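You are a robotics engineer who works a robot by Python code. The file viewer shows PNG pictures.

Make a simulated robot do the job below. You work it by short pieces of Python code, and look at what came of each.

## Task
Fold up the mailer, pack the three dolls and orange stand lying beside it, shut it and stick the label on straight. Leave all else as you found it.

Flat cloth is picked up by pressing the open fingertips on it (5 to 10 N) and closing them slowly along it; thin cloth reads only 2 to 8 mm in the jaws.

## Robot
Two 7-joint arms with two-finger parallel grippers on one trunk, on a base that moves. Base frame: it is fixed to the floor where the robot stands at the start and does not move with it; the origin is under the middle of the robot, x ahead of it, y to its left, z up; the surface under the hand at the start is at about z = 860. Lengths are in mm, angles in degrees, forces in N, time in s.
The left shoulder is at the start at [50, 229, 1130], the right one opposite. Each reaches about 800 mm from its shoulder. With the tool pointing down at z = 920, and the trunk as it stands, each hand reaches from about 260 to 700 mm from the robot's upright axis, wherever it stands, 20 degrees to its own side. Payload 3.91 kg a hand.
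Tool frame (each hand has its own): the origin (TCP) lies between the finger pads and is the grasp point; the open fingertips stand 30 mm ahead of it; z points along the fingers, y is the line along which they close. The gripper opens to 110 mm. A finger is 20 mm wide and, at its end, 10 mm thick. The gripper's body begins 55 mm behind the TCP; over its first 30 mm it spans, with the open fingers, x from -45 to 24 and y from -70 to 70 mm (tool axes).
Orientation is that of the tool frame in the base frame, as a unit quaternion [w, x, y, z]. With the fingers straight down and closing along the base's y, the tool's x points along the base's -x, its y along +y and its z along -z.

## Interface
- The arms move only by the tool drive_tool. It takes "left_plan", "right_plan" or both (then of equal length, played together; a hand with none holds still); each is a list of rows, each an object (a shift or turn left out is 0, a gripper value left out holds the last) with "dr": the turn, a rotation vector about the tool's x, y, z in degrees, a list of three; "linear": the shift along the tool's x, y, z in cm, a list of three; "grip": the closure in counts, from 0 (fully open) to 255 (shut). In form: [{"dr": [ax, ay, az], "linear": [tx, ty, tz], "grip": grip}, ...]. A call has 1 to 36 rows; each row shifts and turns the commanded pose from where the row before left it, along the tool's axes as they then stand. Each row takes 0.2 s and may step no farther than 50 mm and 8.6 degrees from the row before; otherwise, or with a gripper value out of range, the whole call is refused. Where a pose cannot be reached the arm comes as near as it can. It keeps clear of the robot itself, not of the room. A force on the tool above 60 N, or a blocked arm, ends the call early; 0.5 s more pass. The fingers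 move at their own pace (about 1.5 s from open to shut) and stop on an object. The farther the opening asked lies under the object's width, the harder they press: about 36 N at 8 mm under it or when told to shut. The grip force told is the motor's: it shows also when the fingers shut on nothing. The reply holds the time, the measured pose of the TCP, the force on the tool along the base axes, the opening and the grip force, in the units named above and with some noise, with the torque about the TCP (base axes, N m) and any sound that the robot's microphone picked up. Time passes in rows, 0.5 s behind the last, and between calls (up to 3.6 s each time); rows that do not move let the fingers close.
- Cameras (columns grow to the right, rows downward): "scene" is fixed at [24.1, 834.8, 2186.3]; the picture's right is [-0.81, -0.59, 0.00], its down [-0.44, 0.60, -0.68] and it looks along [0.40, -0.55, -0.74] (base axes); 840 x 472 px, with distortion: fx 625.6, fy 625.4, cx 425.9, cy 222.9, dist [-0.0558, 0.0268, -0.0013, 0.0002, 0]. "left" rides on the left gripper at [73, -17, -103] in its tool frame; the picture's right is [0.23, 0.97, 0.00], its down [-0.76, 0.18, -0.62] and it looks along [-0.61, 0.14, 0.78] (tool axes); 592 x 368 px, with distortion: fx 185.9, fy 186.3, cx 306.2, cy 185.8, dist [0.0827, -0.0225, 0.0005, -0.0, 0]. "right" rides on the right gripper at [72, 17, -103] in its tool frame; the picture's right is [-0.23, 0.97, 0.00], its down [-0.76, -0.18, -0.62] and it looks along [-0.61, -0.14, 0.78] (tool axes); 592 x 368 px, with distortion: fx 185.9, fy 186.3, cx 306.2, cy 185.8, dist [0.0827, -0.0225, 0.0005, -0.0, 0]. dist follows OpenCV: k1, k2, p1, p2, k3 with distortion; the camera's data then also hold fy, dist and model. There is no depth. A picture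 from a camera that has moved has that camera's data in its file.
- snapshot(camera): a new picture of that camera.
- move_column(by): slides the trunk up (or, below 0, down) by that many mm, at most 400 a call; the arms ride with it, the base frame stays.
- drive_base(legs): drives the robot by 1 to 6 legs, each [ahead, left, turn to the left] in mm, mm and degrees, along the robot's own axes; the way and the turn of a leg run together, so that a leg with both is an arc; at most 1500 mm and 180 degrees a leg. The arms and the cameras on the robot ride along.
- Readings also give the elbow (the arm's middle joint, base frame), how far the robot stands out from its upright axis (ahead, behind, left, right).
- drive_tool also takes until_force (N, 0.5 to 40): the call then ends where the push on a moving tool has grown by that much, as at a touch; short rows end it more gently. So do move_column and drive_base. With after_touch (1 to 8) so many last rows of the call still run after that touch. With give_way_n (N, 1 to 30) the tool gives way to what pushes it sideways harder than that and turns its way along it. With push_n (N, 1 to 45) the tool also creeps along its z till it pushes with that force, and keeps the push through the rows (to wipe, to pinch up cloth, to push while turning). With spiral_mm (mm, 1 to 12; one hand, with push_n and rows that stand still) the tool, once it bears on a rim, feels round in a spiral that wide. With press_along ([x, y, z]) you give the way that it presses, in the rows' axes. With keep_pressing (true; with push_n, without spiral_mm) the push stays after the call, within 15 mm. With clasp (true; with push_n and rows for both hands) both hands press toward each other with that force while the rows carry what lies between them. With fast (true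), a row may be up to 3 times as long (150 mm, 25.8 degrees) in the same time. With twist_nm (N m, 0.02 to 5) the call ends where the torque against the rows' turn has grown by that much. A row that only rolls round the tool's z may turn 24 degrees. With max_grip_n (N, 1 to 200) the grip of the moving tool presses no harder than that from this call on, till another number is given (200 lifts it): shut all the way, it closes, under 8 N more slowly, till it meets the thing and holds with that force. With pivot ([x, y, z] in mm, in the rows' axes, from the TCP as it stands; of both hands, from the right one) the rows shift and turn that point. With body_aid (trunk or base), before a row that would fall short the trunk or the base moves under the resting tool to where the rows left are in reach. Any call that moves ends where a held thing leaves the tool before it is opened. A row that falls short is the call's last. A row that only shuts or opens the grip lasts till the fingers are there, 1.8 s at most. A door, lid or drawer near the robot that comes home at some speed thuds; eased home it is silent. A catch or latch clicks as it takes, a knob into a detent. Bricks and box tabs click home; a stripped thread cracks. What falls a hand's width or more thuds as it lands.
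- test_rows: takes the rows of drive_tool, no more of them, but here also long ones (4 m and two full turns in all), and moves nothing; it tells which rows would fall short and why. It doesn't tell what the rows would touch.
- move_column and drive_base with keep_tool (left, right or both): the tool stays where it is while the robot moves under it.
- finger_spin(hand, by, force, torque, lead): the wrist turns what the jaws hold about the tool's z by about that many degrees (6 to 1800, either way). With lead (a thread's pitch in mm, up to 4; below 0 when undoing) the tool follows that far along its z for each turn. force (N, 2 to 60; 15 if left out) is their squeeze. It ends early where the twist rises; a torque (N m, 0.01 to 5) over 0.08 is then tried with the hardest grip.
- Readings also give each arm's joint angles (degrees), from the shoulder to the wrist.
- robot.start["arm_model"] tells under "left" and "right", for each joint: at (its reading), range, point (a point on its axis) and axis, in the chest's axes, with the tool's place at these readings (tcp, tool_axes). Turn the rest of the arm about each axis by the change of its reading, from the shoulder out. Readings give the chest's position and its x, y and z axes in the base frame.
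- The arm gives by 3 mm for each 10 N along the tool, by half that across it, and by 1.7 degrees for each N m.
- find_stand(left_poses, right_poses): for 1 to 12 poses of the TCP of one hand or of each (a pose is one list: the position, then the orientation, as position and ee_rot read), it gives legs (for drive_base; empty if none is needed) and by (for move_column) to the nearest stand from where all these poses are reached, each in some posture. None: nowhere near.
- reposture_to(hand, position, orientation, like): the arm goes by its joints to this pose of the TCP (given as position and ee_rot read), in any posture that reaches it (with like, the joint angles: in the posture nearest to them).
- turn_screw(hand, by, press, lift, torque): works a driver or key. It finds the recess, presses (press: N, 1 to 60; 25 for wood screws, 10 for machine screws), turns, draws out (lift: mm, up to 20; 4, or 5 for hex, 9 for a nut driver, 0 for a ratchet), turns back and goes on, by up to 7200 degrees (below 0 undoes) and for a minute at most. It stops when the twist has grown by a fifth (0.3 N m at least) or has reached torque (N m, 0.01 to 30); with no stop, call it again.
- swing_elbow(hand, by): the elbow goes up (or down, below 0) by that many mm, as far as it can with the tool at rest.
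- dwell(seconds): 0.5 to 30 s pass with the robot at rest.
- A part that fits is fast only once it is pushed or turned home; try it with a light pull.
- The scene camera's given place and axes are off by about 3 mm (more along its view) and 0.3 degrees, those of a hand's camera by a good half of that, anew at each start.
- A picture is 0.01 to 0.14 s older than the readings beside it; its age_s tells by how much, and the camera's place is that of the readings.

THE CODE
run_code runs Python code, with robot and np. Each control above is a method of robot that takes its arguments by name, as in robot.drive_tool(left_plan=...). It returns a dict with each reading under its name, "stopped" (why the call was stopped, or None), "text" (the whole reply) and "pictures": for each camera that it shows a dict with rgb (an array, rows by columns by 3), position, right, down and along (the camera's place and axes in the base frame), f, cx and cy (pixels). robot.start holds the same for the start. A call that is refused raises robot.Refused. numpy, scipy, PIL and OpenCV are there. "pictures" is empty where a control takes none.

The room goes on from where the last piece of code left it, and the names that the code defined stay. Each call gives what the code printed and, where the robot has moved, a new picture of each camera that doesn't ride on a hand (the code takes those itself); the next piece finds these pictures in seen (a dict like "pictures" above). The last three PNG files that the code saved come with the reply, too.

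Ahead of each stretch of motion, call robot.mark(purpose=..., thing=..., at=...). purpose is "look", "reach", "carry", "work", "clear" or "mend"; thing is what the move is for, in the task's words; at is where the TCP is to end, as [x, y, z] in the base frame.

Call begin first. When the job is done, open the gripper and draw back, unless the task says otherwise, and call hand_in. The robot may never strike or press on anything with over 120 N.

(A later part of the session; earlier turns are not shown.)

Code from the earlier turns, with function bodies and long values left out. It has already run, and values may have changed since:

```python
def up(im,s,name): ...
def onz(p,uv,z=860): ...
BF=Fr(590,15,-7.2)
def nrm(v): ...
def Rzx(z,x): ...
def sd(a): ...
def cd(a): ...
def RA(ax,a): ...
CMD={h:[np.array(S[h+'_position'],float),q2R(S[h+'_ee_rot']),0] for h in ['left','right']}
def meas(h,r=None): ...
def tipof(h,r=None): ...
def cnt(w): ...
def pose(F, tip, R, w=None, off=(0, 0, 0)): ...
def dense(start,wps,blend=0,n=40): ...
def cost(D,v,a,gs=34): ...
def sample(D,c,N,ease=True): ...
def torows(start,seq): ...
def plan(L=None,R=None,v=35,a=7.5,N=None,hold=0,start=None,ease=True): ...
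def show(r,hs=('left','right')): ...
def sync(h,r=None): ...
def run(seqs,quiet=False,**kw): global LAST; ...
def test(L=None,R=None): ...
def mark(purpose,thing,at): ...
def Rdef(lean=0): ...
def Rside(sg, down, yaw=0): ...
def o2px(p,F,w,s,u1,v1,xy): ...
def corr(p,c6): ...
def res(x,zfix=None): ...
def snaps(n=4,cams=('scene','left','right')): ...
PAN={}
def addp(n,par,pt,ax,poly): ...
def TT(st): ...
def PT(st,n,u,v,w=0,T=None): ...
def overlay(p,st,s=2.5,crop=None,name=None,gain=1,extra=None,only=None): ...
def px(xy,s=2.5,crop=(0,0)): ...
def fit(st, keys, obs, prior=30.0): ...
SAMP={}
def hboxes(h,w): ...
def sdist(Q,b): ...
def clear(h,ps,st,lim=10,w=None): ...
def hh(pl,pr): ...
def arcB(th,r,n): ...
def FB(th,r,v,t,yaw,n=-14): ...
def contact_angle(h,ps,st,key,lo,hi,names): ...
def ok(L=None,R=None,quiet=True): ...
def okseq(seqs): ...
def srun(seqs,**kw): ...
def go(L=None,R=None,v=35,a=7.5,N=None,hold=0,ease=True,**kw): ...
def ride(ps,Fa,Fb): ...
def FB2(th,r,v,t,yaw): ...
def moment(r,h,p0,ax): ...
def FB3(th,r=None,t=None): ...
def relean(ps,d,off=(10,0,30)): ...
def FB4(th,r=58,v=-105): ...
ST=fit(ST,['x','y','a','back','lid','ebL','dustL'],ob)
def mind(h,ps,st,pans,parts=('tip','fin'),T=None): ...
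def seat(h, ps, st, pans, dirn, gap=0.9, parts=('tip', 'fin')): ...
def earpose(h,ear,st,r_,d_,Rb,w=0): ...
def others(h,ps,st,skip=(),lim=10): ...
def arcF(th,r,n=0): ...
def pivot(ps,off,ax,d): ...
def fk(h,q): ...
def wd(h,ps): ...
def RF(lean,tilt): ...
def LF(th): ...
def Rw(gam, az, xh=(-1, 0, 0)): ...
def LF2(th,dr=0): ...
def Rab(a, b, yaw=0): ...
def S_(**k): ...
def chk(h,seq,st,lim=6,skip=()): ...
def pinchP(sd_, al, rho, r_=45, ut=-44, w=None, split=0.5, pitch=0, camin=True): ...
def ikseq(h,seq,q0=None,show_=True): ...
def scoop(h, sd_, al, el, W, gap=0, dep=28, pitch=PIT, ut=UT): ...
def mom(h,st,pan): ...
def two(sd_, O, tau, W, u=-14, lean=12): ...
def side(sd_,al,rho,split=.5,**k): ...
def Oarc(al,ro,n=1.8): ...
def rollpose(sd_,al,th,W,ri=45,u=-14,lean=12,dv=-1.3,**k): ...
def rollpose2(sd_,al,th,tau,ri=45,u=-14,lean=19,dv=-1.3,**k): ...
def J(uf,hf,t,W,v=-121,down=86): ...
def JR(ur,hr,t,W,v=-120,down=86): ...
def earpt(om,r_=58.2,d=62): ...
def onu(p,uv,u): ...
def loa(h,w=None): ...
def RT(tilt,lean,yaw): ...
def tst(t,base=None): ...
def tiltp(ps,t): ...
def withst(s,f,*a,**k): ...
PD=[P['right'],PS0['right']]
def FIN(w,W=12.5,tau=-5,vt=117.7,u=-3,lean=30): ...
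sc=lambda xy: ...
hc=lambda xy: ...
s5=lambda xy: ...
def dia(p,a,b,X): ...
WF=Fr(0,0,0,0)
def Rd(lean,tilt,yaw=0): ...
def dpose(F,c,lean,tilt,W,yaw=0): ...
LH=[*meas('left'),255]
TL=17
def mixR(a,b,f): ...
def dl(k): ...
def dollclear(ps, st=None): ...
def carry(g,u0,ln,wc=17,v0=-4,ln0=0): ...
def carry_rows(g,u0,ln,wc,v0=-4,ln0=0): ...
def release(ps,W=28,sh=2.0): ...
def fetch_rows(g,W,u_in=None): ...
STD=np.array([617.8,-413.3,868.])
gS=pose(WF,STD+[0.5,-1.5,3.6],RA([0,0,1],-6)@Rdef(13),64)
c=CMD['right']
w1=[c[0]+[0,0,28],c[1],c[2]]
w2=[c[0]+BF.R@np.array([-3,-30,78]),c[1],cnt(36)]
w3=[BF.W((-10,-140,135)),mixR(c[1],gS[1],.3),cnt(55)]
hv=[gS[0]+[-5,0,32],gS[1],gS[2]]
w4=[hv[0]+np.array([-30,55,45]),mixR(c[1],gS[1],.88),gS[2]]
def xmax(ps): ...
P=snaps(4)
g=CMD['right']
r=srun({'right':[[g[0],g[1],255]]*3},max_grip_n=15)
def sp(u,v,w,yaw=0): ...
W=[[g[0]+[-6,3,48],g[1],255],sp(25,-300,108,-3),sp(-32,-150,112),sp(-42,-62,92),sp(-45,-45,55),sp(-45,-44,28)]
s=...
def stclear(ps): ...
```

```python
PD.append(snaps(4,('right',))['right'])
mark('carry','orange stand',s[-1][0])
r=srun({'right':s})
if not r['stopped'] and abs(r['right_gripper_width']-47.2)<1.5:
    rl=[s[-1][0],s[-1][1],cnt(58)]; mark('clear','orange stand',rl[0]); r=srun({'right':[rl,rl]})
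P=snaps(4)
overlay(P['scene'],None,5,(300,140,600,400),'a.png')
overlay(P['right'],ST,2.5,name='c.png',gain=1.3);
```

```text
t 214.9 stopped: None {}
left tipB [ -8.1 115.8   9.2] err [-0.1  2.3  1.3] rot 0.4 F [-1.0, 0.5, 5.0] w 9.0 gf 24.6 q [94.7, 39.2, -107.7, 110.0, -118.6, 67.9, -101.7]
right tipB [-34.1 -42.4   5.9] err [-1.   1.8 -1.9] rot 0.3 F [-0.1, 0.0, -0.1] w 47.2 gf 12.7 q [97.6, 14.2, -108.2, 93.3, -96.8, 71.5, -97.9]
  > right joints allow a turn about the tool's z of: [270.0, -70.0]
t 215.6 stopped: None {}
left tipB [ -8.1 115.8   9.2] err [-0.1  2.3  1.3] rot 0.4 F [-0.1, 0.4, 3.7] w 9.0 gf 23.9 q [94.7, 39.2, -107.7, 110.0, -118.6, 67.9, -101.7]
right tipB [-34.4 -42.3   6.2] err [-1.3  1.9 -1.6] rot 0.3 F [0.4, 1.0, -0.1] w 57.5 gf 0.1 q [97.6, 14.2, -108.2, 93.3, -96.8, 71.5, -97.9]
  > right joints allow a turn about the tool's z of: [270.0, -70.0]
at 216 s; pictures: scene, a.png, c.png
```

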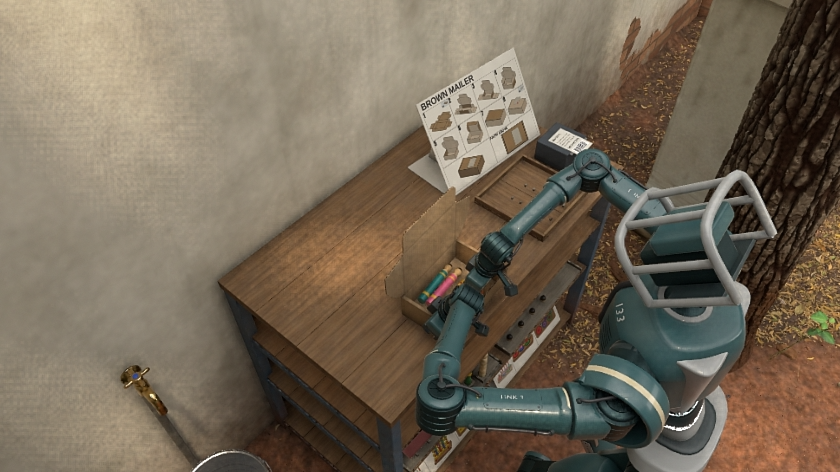

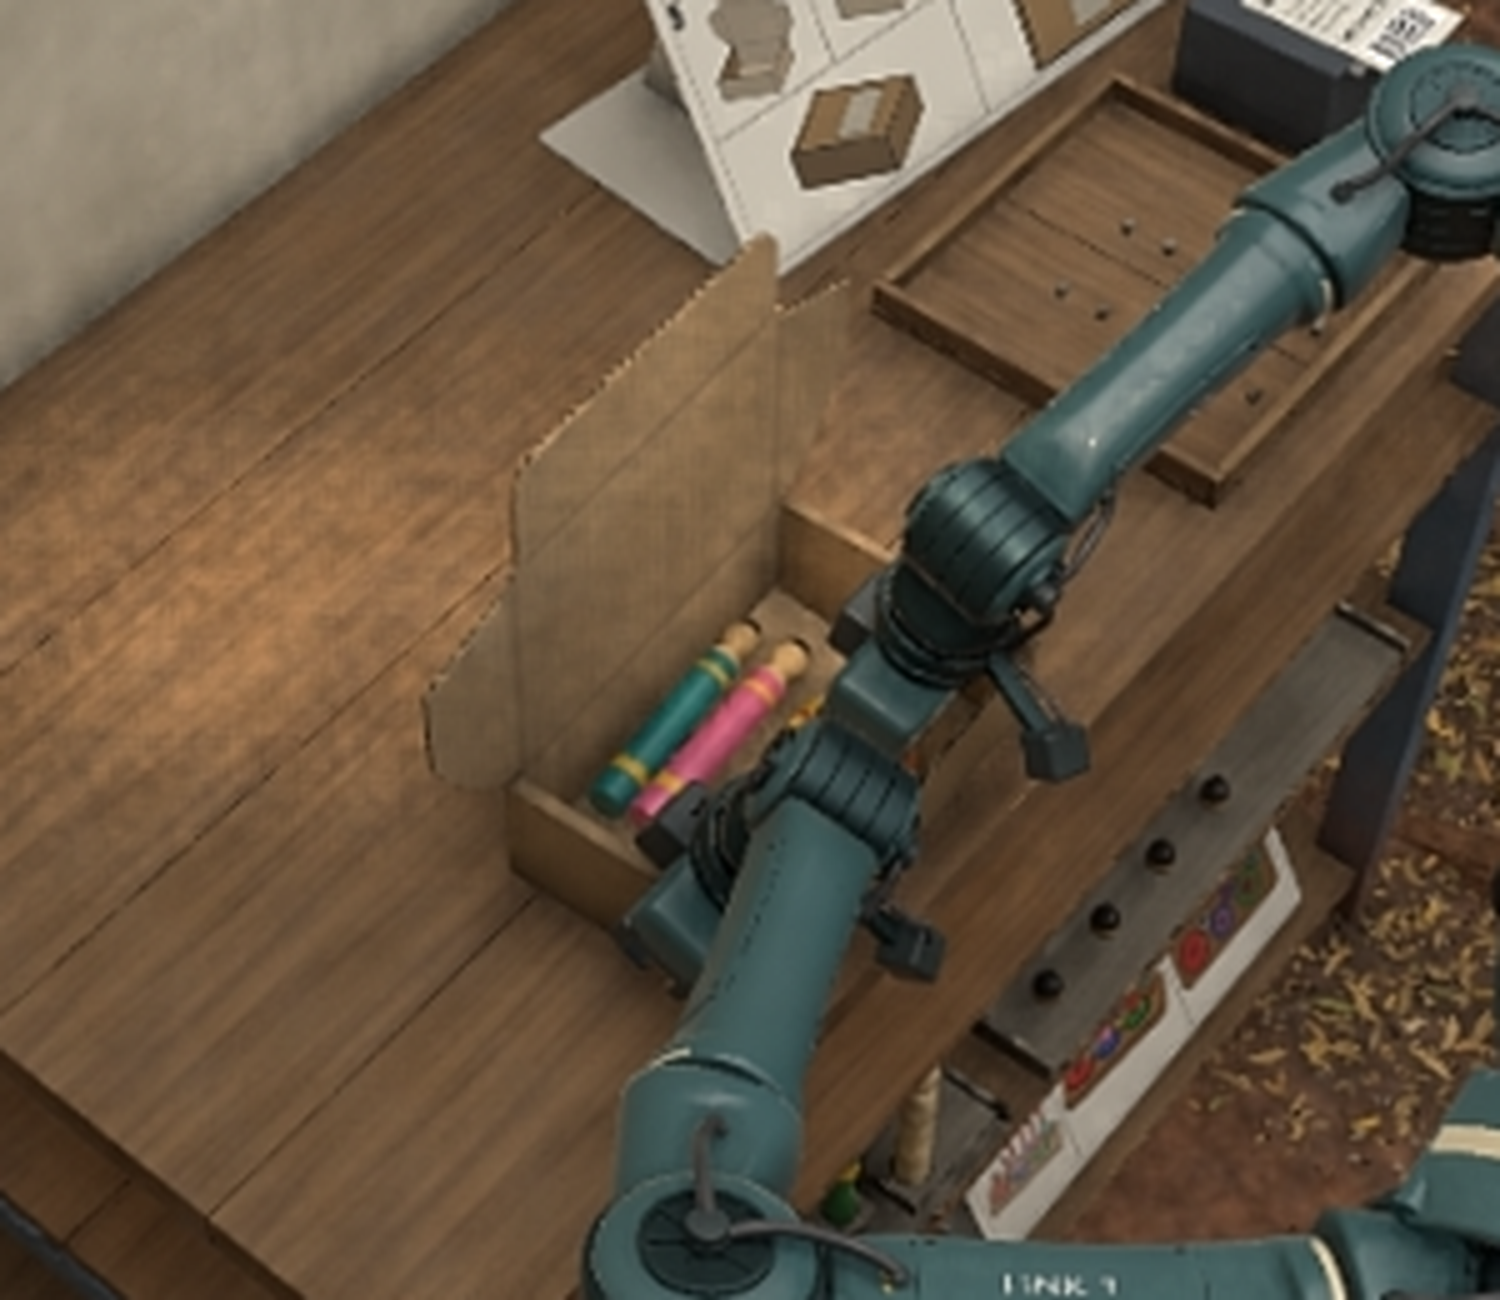

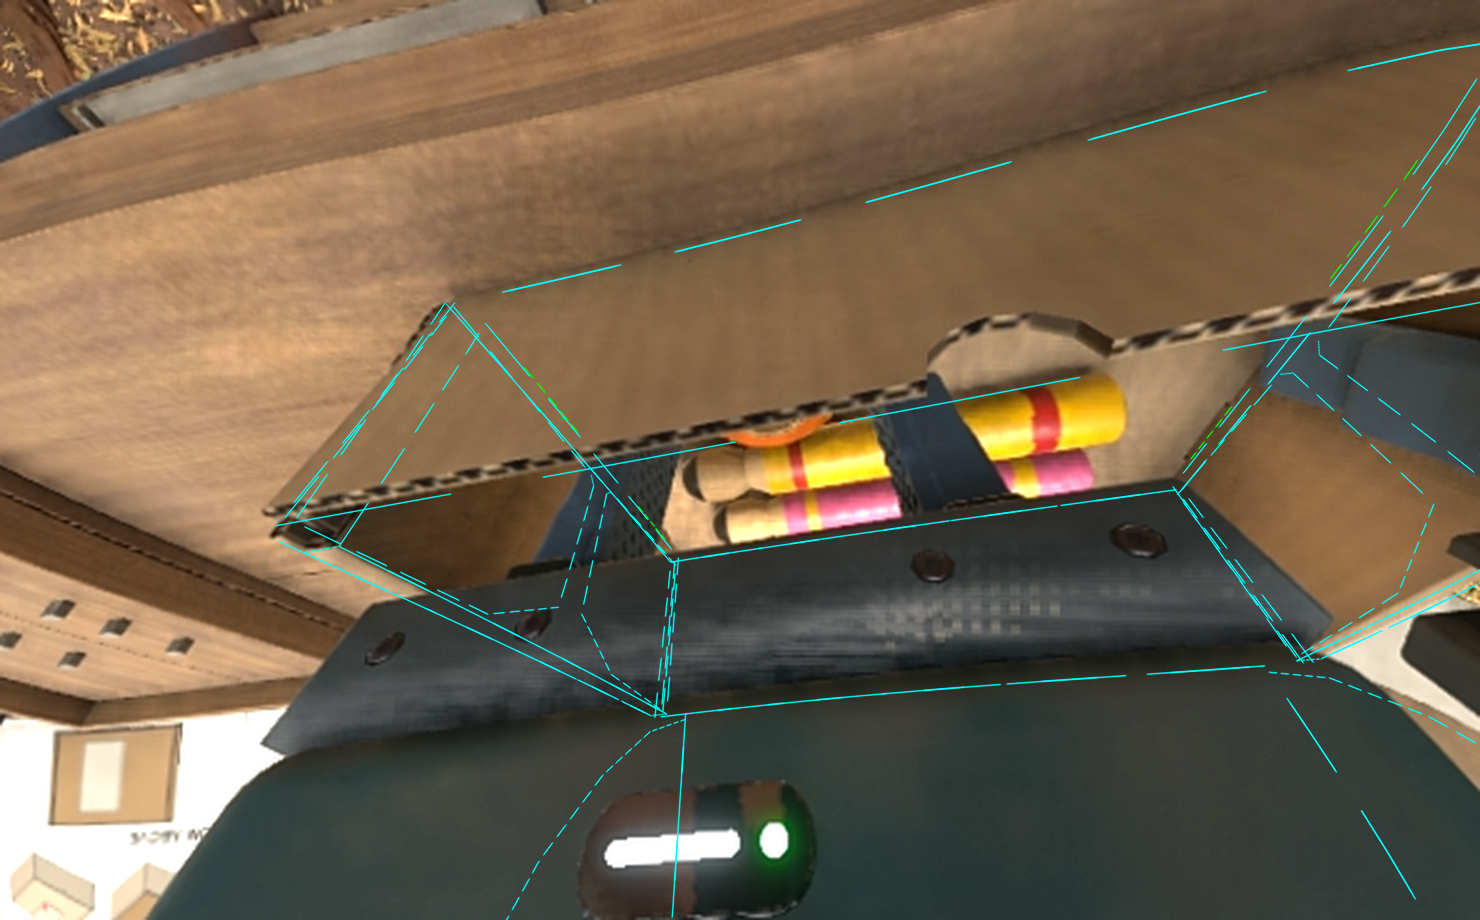

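```python
ST.update(front=85.7,x=520.8)
BF.set(ST['x'],ST['y'],ST['a'],862)
def tuckP(h,lam,phi,gam=28,s=33,vt=76,W=0,back=0):
    sv=1 if h=='left' else -1; st=S_(lid=lam,tuck=phi); Rt,tt=TT(st)['tuck']
    Rl=Rzx([-sd(gam),-sv*cd(gam),0],[1,0,0]); Rw_=Rt@Rl
    tip=Rt@np.array([298+s,sv*vt,0])+tt-Rw_[:,2]*back
    return [tip-30*Rw_[:,2],Rw_,cnt(W)],st
for gam in (25,35):
    print('gam',gam); Q=[tuckP('right',l,f,gam) for l,f in ((1,0),(2,25),(3,50),(4,75),(4,95),(4,112))]
    for ps,st in Q: print(st['tuck'],wd('right',ps),others('right',ps,st,('tuck',),20),hh(LH,ps)[0])
    ikseq('right',[p for p,s_ in Q],q0=[90,40,-95,60,-60,70,-80])
```

```text
gam 25
0 550 [] (199.8, 'body', 'tip-')
25 491 [] (186.2, 'wrist', 'tip-')
50 441 [] (173.1, 'body', 'tip-')
75 413 [] (159.7, 'body', 'tip-')
95 416 [] (154.1, 'body', 'tip-')
112 434 [(15.3, 'motor', 'dustR', (259, -170)), (16.7, 'body', 'dustR', (214, -162)), (20.0, 'tip-', 'lid', (280, -81))] (152.9, 'body', 'tip-')
[ 98.  31. -89.  59. -28.  67. -69.] 0.0 [ 323. -372. 1170.]
[ 97.  42. -89.  81. -34.  47. -85.] 0.0 [ 293. -420. 1163.]
[  94.   49.  -90.   95.  -36.   28. -108.] 0.0 [ 268. -449. 1147.]
[  86.   52.  -89.  102.  -18.   15. -154.] 0.0 [ 255. -462. 1118.]
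[  61.   49.  -63.  102.  -31.   17. -172.] 0.1 [ 244. -451. 1033.]
[  34.   26.  -23.   97.  -69.   41. -172.] 0.1 [ 222. -357.  906.]
gam 35
0 556 [] (199.4, 'wrist', 'tip-')
25 482 [] (185.1, 'wrist', 'tip-')
50 417 [] (172.1, 'body', 'tip-')
75 381 [] (158.9, 'body', 'tip-')
95 385 [] (153.4, 'body', 'tip-')
112 408 [] (152.3, 'body', 'tip-')
[101.  28. -89.  57. -37.  72. -63.] 0.0 [ 328. -356. 1186.]
[101.  41. -89.  84. -50.  48. -70.] 0.0 [ 293. -416. 1178.]
[ 98.  49. -91. 102. -67.  26. -75.] 0.0 [ 265. -451. 1161.]
[ 102.   52. -107.  110.  -49.   -4. -117.] 0.0 [ 252. -462. 1167.]
[  97.   51. -111.  110.  -81.  -21. -106.] 0.0 [ 259. -458. 1148.]
[  92.   48. -114.  104.  -94.  -36. -111.] 0.0 [ 272. -446. 1131.]
at 216 s; pictures: none, as the robot has not moved
```

```python
def flapP(h,phi,lam,t,yaw,r_=70,d=50,**k):
    sv=1 if h=='left' else -1; n='dustL' if sv==1 else 'dustR'
    st=S_(lid=lam,**{n:phi},**k); Re,te=TT(st)[n]; c=Re@np.array([148+r_,sv*(105+d),-10])+te
    Rw_=BF.R@Rside(-sv,t,yaw*(-sv)); q,dd=seat(h,[c-30*Rw_[:,2],Rw_,255],st,[n],Re[:,2]); return q,st,dd
FL=[(-8,0,28,0),(0,2,28,0),(14,7,28,-2),(30,5,28,-6),(50,3,28,-12),(70,2,28,-19),(90,0,28,-26),(110,-2,28,-32),(130,-4,28,-38),(150,-6,28,-42),(167,-8,28,-45)]
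FR=[]
for ph,lam,t,yaw in FL:
    q,st,dd=flapP('right',ph,lam,t,yaw); FR.append(q)
    print(ph,BF.B(q[0]+30*q[1][:,2]).round(),dd[1:],wd('right',q),others('right',q,st,('dustR',),14),hh(LH,q)[0])
_=ikseq('right',FR,q0=[90,40,-95,60,-60,70,-80])
```

```text
-8 [ 107. -152.  142.] ('fin-', 'dustR', (238, -170)) 578 [] (233.2, 'body', 'tip-')
0 [  89. -155.  143.] ('tip-', 'dustR', (214, -166)) 561 [] (227.5, 'body', 'tip-')
14 [  70. -156.  142.] ('tip-', 'dustR', (226, -154)) 536 [] (220.0, 'body', 'tip-')
30 [  58. -154.  142.] ('tip-', 'dustR', (222, -158)) 510 [] (212.6, 'body', 'tip-')
50 [  45. -146.  142.] ('tip-', 'dustR', (226, -158)) 476 [] (200.2, 'body', 'tip-')
70 [  33. -131.  142.] ('tip-', 'dustR', (226, -162)) 439 [] (181.5, 'body', 'tip-')
90 [  29. -115.  144.] ('tip-', 'dustR', (226, -162)) 411 [] (164.7, 'body', 'tip-')
110 [ 33. -95. 145.] ('tip-', 'dustR', (226, -162)) 396 [] (147.8, 'body', 'tip-')
130 [ 43. -77. 146.] ('tip+', 'dustR', (226, -146)) 391 [] (137.1, 'body', 'tip-')
150 [ 56. -65. 146.] ('tip+', 'dustR', (226, -146)) 397 [] (126.8, 'body', 'body')
167 [ 70. -58. 145.] ('tip+', 'dustR', (226, -150)) 406 [(11.5, 'tip+', 'lid', (228, -61))] (115.3, 'body', 'body')
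[ 89.  31. -93.  45. -26.  75. -86.] 0.0 [ 325. -372. 1125.]
[ 89.  36. -93.  54. -27.  71. -84.] 0.0 [ 312. -396. 1126.]
[ 89.  42. -93.  65. -28.  65. -81.] 0.0 [ 294. -421. 1127.]
[ 89.  47. -94.  74. -30.  58. -76.] 0.0 [ 278. -440. 1127.]
[ 90.  51. -94.  85. -35.  47. -68.] 0.0 [ 260. -458. 1128.]
[ 90.  54. -94.  96. -45.  36. -54.] 0.0 [ 248. -469. 1129.]
[ 91.  55. -95. 103. -62.  27. -33.] 0.0 [ 246. -470. 1132.]
[ 91.  52. -95. 107. -86.  24.  -6.] 0.0 [ 256. -461. 1133.]
[  91.   48.  -95.  108. -109.   25.   21.] 0.0 [ 271. -447. 1133.]
[  91.   45.  -94.  107. -120.   28.   33.] 0.0 [ 284. -433. 1132.]
[  90.   42.  -94.  104. -125.   30.   40.] 0.0 [ 294. -421. 1131.]
at 216 s; pictures: none, as the robot has not moved
```

```python
def flapP(h,phi,lam,a,b,yaw=0,r_=70,d=50,**k):
    sv=1 if h=='left' else -1; n='dustL' if sv==1 else 'dustR'
    st=S_(lid=lam,**{n:phi},**k); Re,te=TT(st)[n]; c=Re@np.array([148+r_,sv*(105+d),-10])+te
    Rw_=BF.R@Rab(a,sv*b,sv*yaw); q,dd=seat(h,[c-30*Rw_[:,2],Rw_,255],st,[n],Re[:,2]); return q,st,dd
FL=[(-8,0,0,1.05,20),(0,2,0,1.05,20),(14,7,0,1.05,20),(30,5,-.1,1.05,18),(50,3,-.2,1,15),(70,2,-.32,.95,12),(90,0,-.44,.88,9),(110,-2,-.55,.8,6),(130,-4,-.65,.72,3),(150,-6,-.72,.66,0),(167,-8,-.76,.62,0)]
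FR=[]
for ph,lam,a,b,yaw in FL:
    q,st,dd=flapP('right',ph,lam,a,b,yaw,r_=68); FR.append(q)
    print(ph,BF.B(q[0]+30*q[1][:,2]).round(),dd[1:],wd('right',q),others('right',q,st,('dustR',),16),hh(LH,q)[0])
_=ikseq('right',FR)
c=CMD['right']
way=[[c[0]+[-4,0,45],c[1],c[2]],pose(BF,(-30,-70,112),Rab(-.22,-.15,-3),30),pose(BF,(20,-180,140),Rab(-.15,-.6,-12),0),pose(BF,(72,-196,142),Rab(-.03,-.95,-18),0),pose(BF,(104,-183,142),Rab(0,-1.05,-20),0),FR[0]]
s1=[[c[0]+[-1,0,14],c[1],c[2]]]; s1+=plan(R=way,v=36,a=8,start={'right':s1[0]},ease=False)['right']
print(len(s1),chk('right',s1[2:],ST,16),[p[2] for p in s1],[wd('right',p) for p in s1]); print(okseq({'right':s1+FR}))
```

```text
-8 [ 103. -152.  140.] ('tip-', 'dustR', (224, -170)) 571 [] (230.0, 'body', 'tip+')
0 [  91. -155.  141.] ('tip-', 'dustR', (214, -162)) 560 [] (226.8, 'body', 'tip+')
14 [  72. -157.  140.] ('tip-', 'dustR', (214, -162)) 540 [] (219.1, 'body', 'tip+')
30 [  58. -154.  140.] ('tip+', 'dustR', (222, -154)) 511 [] (210.1, 'body', 'tip+')
50 [  45. -146.  140.] ('tip+', 'dustR', (222, -158)) 481 [] (197.2, 'body', 'tip+')
70 [  34. -133.  140.] ('tip+', 'dustR', (222, -158)) 451 [] (181.2, 'body', 'tip+')
90 [  29. -116.  142.] ('tip+', 'dustR', (222, -162)) 427 [] (162.8, 'body', 'tip+')
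110 [ 32. -97. 143.] ('tip+', 'dustR', (226, -150)) 414 [] (146.1, 'body', 'tip+')
130 [ 39. -81. 144.] ('tip+', 'dustR', (226, -154)) 410 [] (134.9, 'body', 'tip+')
150 [ 53. -66. 144.] ('tip+', 'dustR', (226, -158)) 419 [] (121.6, 'wrist', 'body')
167 [ 70. -58. 143.] ('tip-', 'dustR', (222, -150)) 432 [(11.3, 'tip-', 'lid', (220, -69)), (13.4, 'tip+', 'lid', (224, -61))] (115.8, 'wrist', 'body')
[  98.   29. -104.   50.  -33.   73. -148.] 0.0 [ 328. -364. 1165.]
[  99.   32. -104.   55.  -34.   72. -146.] 0.0 [ 320. -379. 1167.]
[  99.   37. -103.   63.  -36.   69. -144.] 0.0 [ 307. -399. 1169.]
[ 100.   42. -103.   74.  -40.   61. -142.] 0.0 [ 290. -422. 1170.]
[ 101.   45. -103.   84.  -47.   54. -140.] 0.0 [ 278. -436. 1172.]
[ 102.   47. -103.   92.  -56.   47. -134.] 0.0 [ 270. -444. 1174.]
[ 103.   47. -102.   99.  -69.   43. -125.] 0.0 [ 271. -442. 1178.]
[ 104.   44. -102.  102.  -83.   41. -115.] 0.0 [ 279. -432. 1183.]
[ 104.   41. -102.  103.  -95.   43. -108.] 0.0 [ 291. -416. 1188.]
[ 104.   36. -102.  101. -101.   44. -106.] 0.0 [ 304. -397. 1191.]
[ 104.   33. -103.   98. -103.   45. -105.] 0.0 [ 314. -382. 1191.]
12 [(9, (11.4, 'fin-', 'dustR', (228, -170)))] [121, 124, 155, 186, 204, 222, 239, 255, 255, 255, 255, 255] [444, 439, 431, 426, 428, 435, 448, 466, 502, 538, 572, 571]
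True
at 216 s; pictures: scene
```

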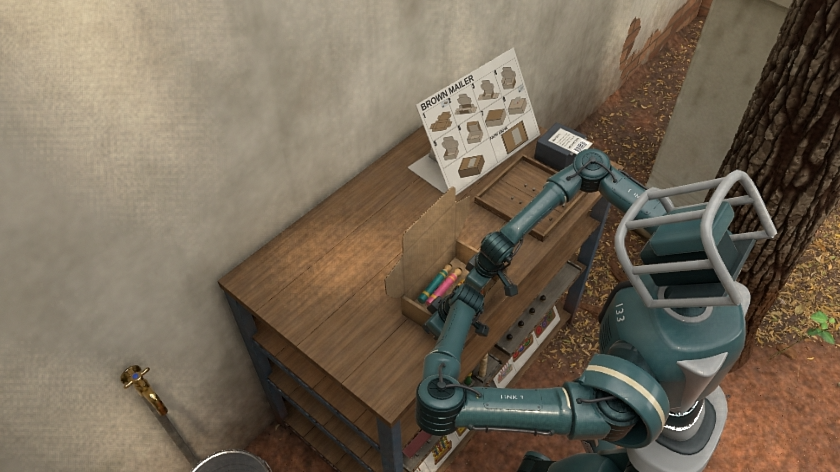

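```python
way[3]=pose(BF,(74,-200,142),Rab(-.03,-.95,-18),0)
s1=[[c[0]+[-1,0,14],c[1],c[2]]]; s1+=plan(R=way,v=36,a=8,start={'right':s1[0]},ease=False)['right']
mark('reach','right dust flap of the mailer',FR[0][0])
r=srun({'right':s1},max_grip_n=200)
P0=snaps(3,('right','scene'))
overlay(P0['right'],ST,2.5,name='b.png')
assert not r['stopped'] and np.linalg.norm(r['right_force'])<2.5
s2=plan(R=FR[1:],v=13,a=6,hold=1)
mark('work','right dust flap of the mailer',FR[-1][0])
r=srun(s2)
st=S_(lid=-8,dustR=165)
P=snaps(4)
overlay(P['scene'],st,5,(300,140,600,400),'a.png')
overlay(P['right'],st,2.5,name='c.png',gain=1.2);
```

```text
t 218.4 stopped: None {}
left tipB [ -7.7 115.8   9.2] err [-0.2  2.3  1.3] rot 0.4 F [-1.0, 0.2, 2.9] w 9.0 gf 24.1 q [95.0, 39.3, -107.5, 110.1, -118.2, 68.2, -101.8]
right tipB [ 104.2 -149.2  141.9] err [1.6 2.9 1.4] rot 0.3 F [-0.2, -0.2, 0.3] w 0.0 gf 28.6 q [89.6, 29.2, -82.5, 48.9, -51.1, 79.0, -141.9]
  > right joints allow a turn about the tool's z of: [330.0, -30.0]
t 222.0 stopped: None {}
left tipB [ -7.3 119.2   9.1] err [0.4 5.  1.2] rot 1.8 F [0.7, 6.6, 2.8] w 9.6 gf 22.0 q [95.0, 39.1, -107.7, 109.7, -118.2, 69.1, -100.9]
right tipB [ 67.1 -58.3 144.6] err [-2.9 -0.   1.9] rot 0.8 F [-2.1, -8.7, 6.7] w 0.0 gf 28.6 q [101.0, 33.6, -98.0, 97.6, -104.3, 48.4, -106.8]
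  > right joints allow a turn about the tool's z of: [320.0, -70.0]
at 222 s; pictures: scene, b.png, a.png, c.png
```

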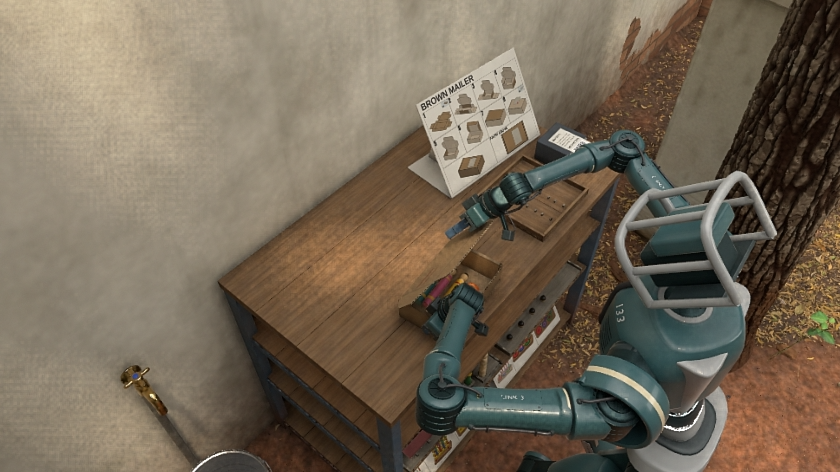

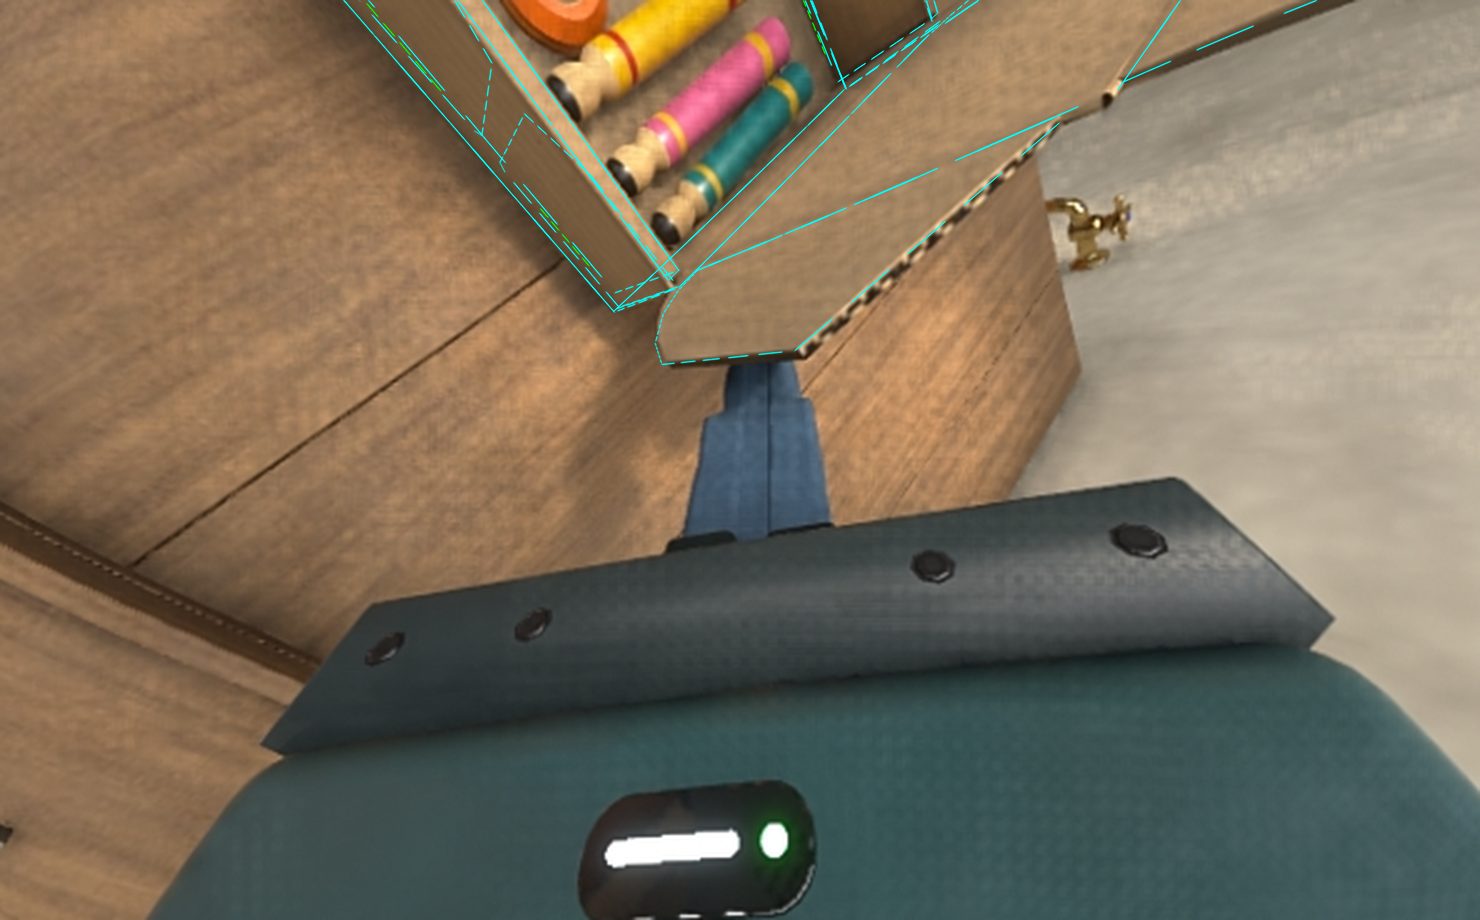

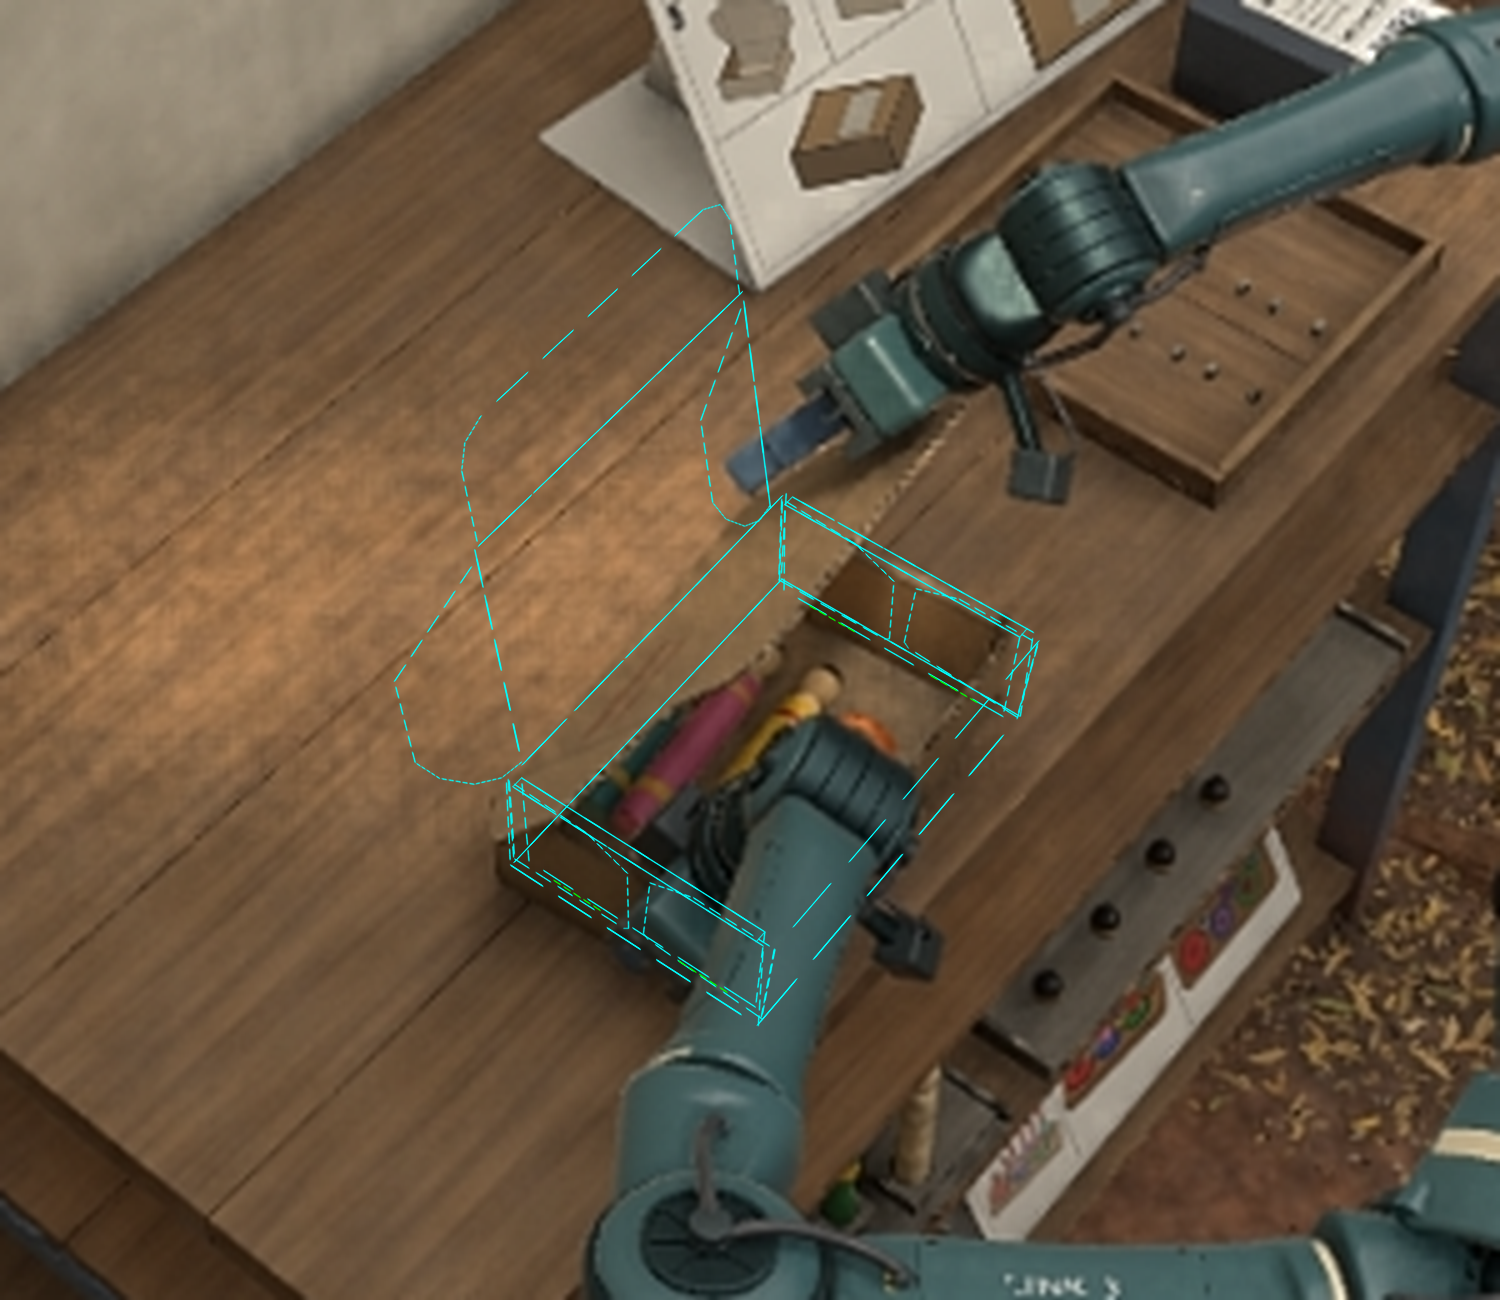

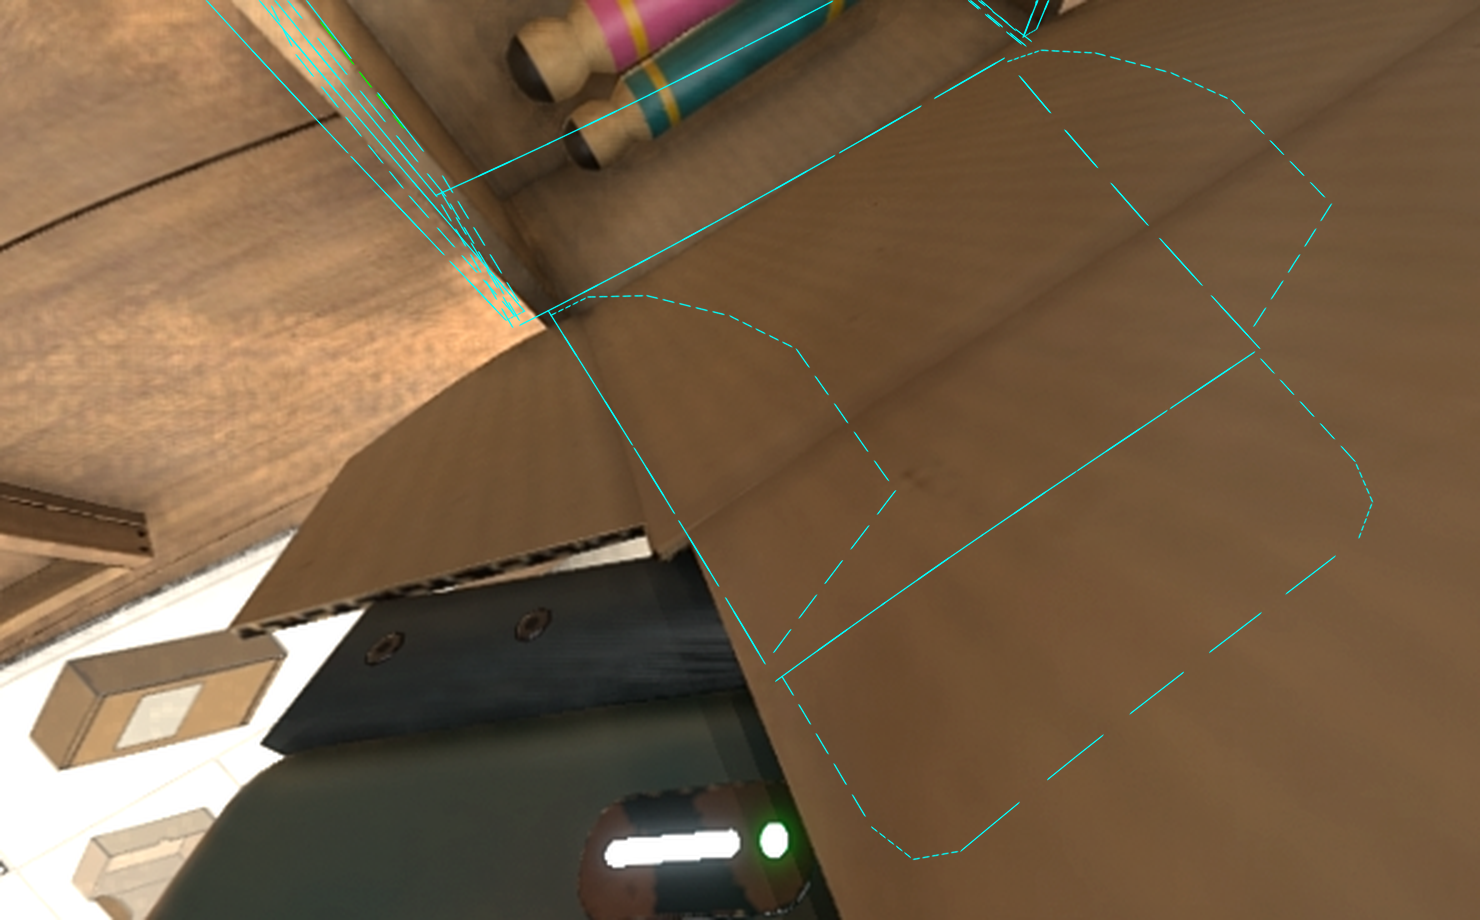

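```python
Sx=P['scene']; Rr=P['right']
up(np.clip((Sx['rgb'][200:345,385:530]/255.)**.8*300,0,255).astype(np.uint8),9,'a.png')
up(P['left']['rgb'],2.5,'b.png')
obs=[(Rr,'dustR',269,-170,px((233,632))),(Rr,'dustR',292,-105,px((645,530))),(Rr,'dustR',213,-170,px((347,460))),(Rr,'lid',298,-105,px((660,555))),(Rr,'back',148,-116,px((545,328)))]
stf=fit(S_(lid=35,dustR=0),['lid','dustR','y','a','roll'],obs,prior=20)
overlay(Rr,stf,2.5,name='c.png',gain=1.3)
loa('right'); print(clear('right',[*meas('right'),255],stf,15)); print(clear('left',[*meas('left'),cnt(9)],stf,25))
```

```text
{'lid': 35.6, 'dustR': 7.2, 'y': 37.5, 'a': 3.1, 'roll': 1.6} res [-0.7  1.   1.7 -0.3  1.1 -0.4 -1.4  0.5  5.5 -4.6]
right F [-1.9 -8.7  6.7] M [-0.29  0.31  0.15] through [ 23.6 -84.5 141.3]
[(-8.6, 'wrist', 'tuck', (363, -87)), (-2.1, 'body', 'lid', (296, -105)), (-2.0, 'body', 'dustR', (272, -158)), (-1.7, 'body', 'tuck', (298, -102)), (7.1, 'cam', 'tuck', (346, -74)), (11.0, 'fin-', 'dustR', (290, -110)), (11.1, 'fin-', 'lid', (276, -105)), (12.4, 'fin-', 'tuck', (298, -102)), (12.9, 'fin+', 'lid', (296, -97)), (13.0, 'fin+', 'tuck', (298, -98))]
[(-3.5, 'tip+', 'outL', (2, 130)), (-3.0, 'fin+', 'outL', (-5, 150)), (-1.6, 'body', 'rimL', (-57, 193)), (-1.1, 'body', 'inL', (-57, 196)), (-1.1, 'fin+', 'rimL', (-21, 189)), (-0.9, 'body', 'outL', (-57, 189)), (-0.6, 'tip+', 'ebL', (83, 187)), (-0.2, 'tip+', 'efL', (-82, 188)), (-0.0, 'fin+', 'efL', (-99, 188)), (0.8, 'body', 'efL', (-144, 139)), (1.3, 'tip+', 'base', (-7, 118)), (1.5, 'tip-', 'base', (-9, 97)), (1.6, 'fin-', 'inL', (-43, 196)), (2.5, 'fin-', 'rimL', (-43, 196)), (3.1, 'tip-', 'inL', (-17, 244)), (4.9, 'tip+', 'inL', (6, 260)), (5.0, 'tip-', 'table'), (5.3, 'fin+', 'ebL', (105, 188)), (5.4, 'fin+', 'inL', (-1, 236)), (5.4, 'tip+',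 'table'), (7.3, 'fin-', 'efL', (-143, 155)), (8.6, 'tip-', 'efL', (-94, 175)), (9.6, 'tip-', 'ebL', (93, 188)), (10.2, 'fin-', 'outL', (-43, 189)), (10.9, 'fin-', 'ebL', (105, 188)), (11.7, 'tip-', 'outL', (-17, 138)), (17.9, 'motor', 'rimL', (-19, 189)), (18.8, 'motor', 'outL', (-17, 189)), (18.9, 'motor', 'inL', (-19, 196)), (19.9, 'body', 'front', (-147, 44)), (22.7, 'fin+', 'base', (-19, 118)), (22.8, 'fin-', 'base', (-21, 105))]
at 222 s; pictures: a.png, b.png, c.png
```

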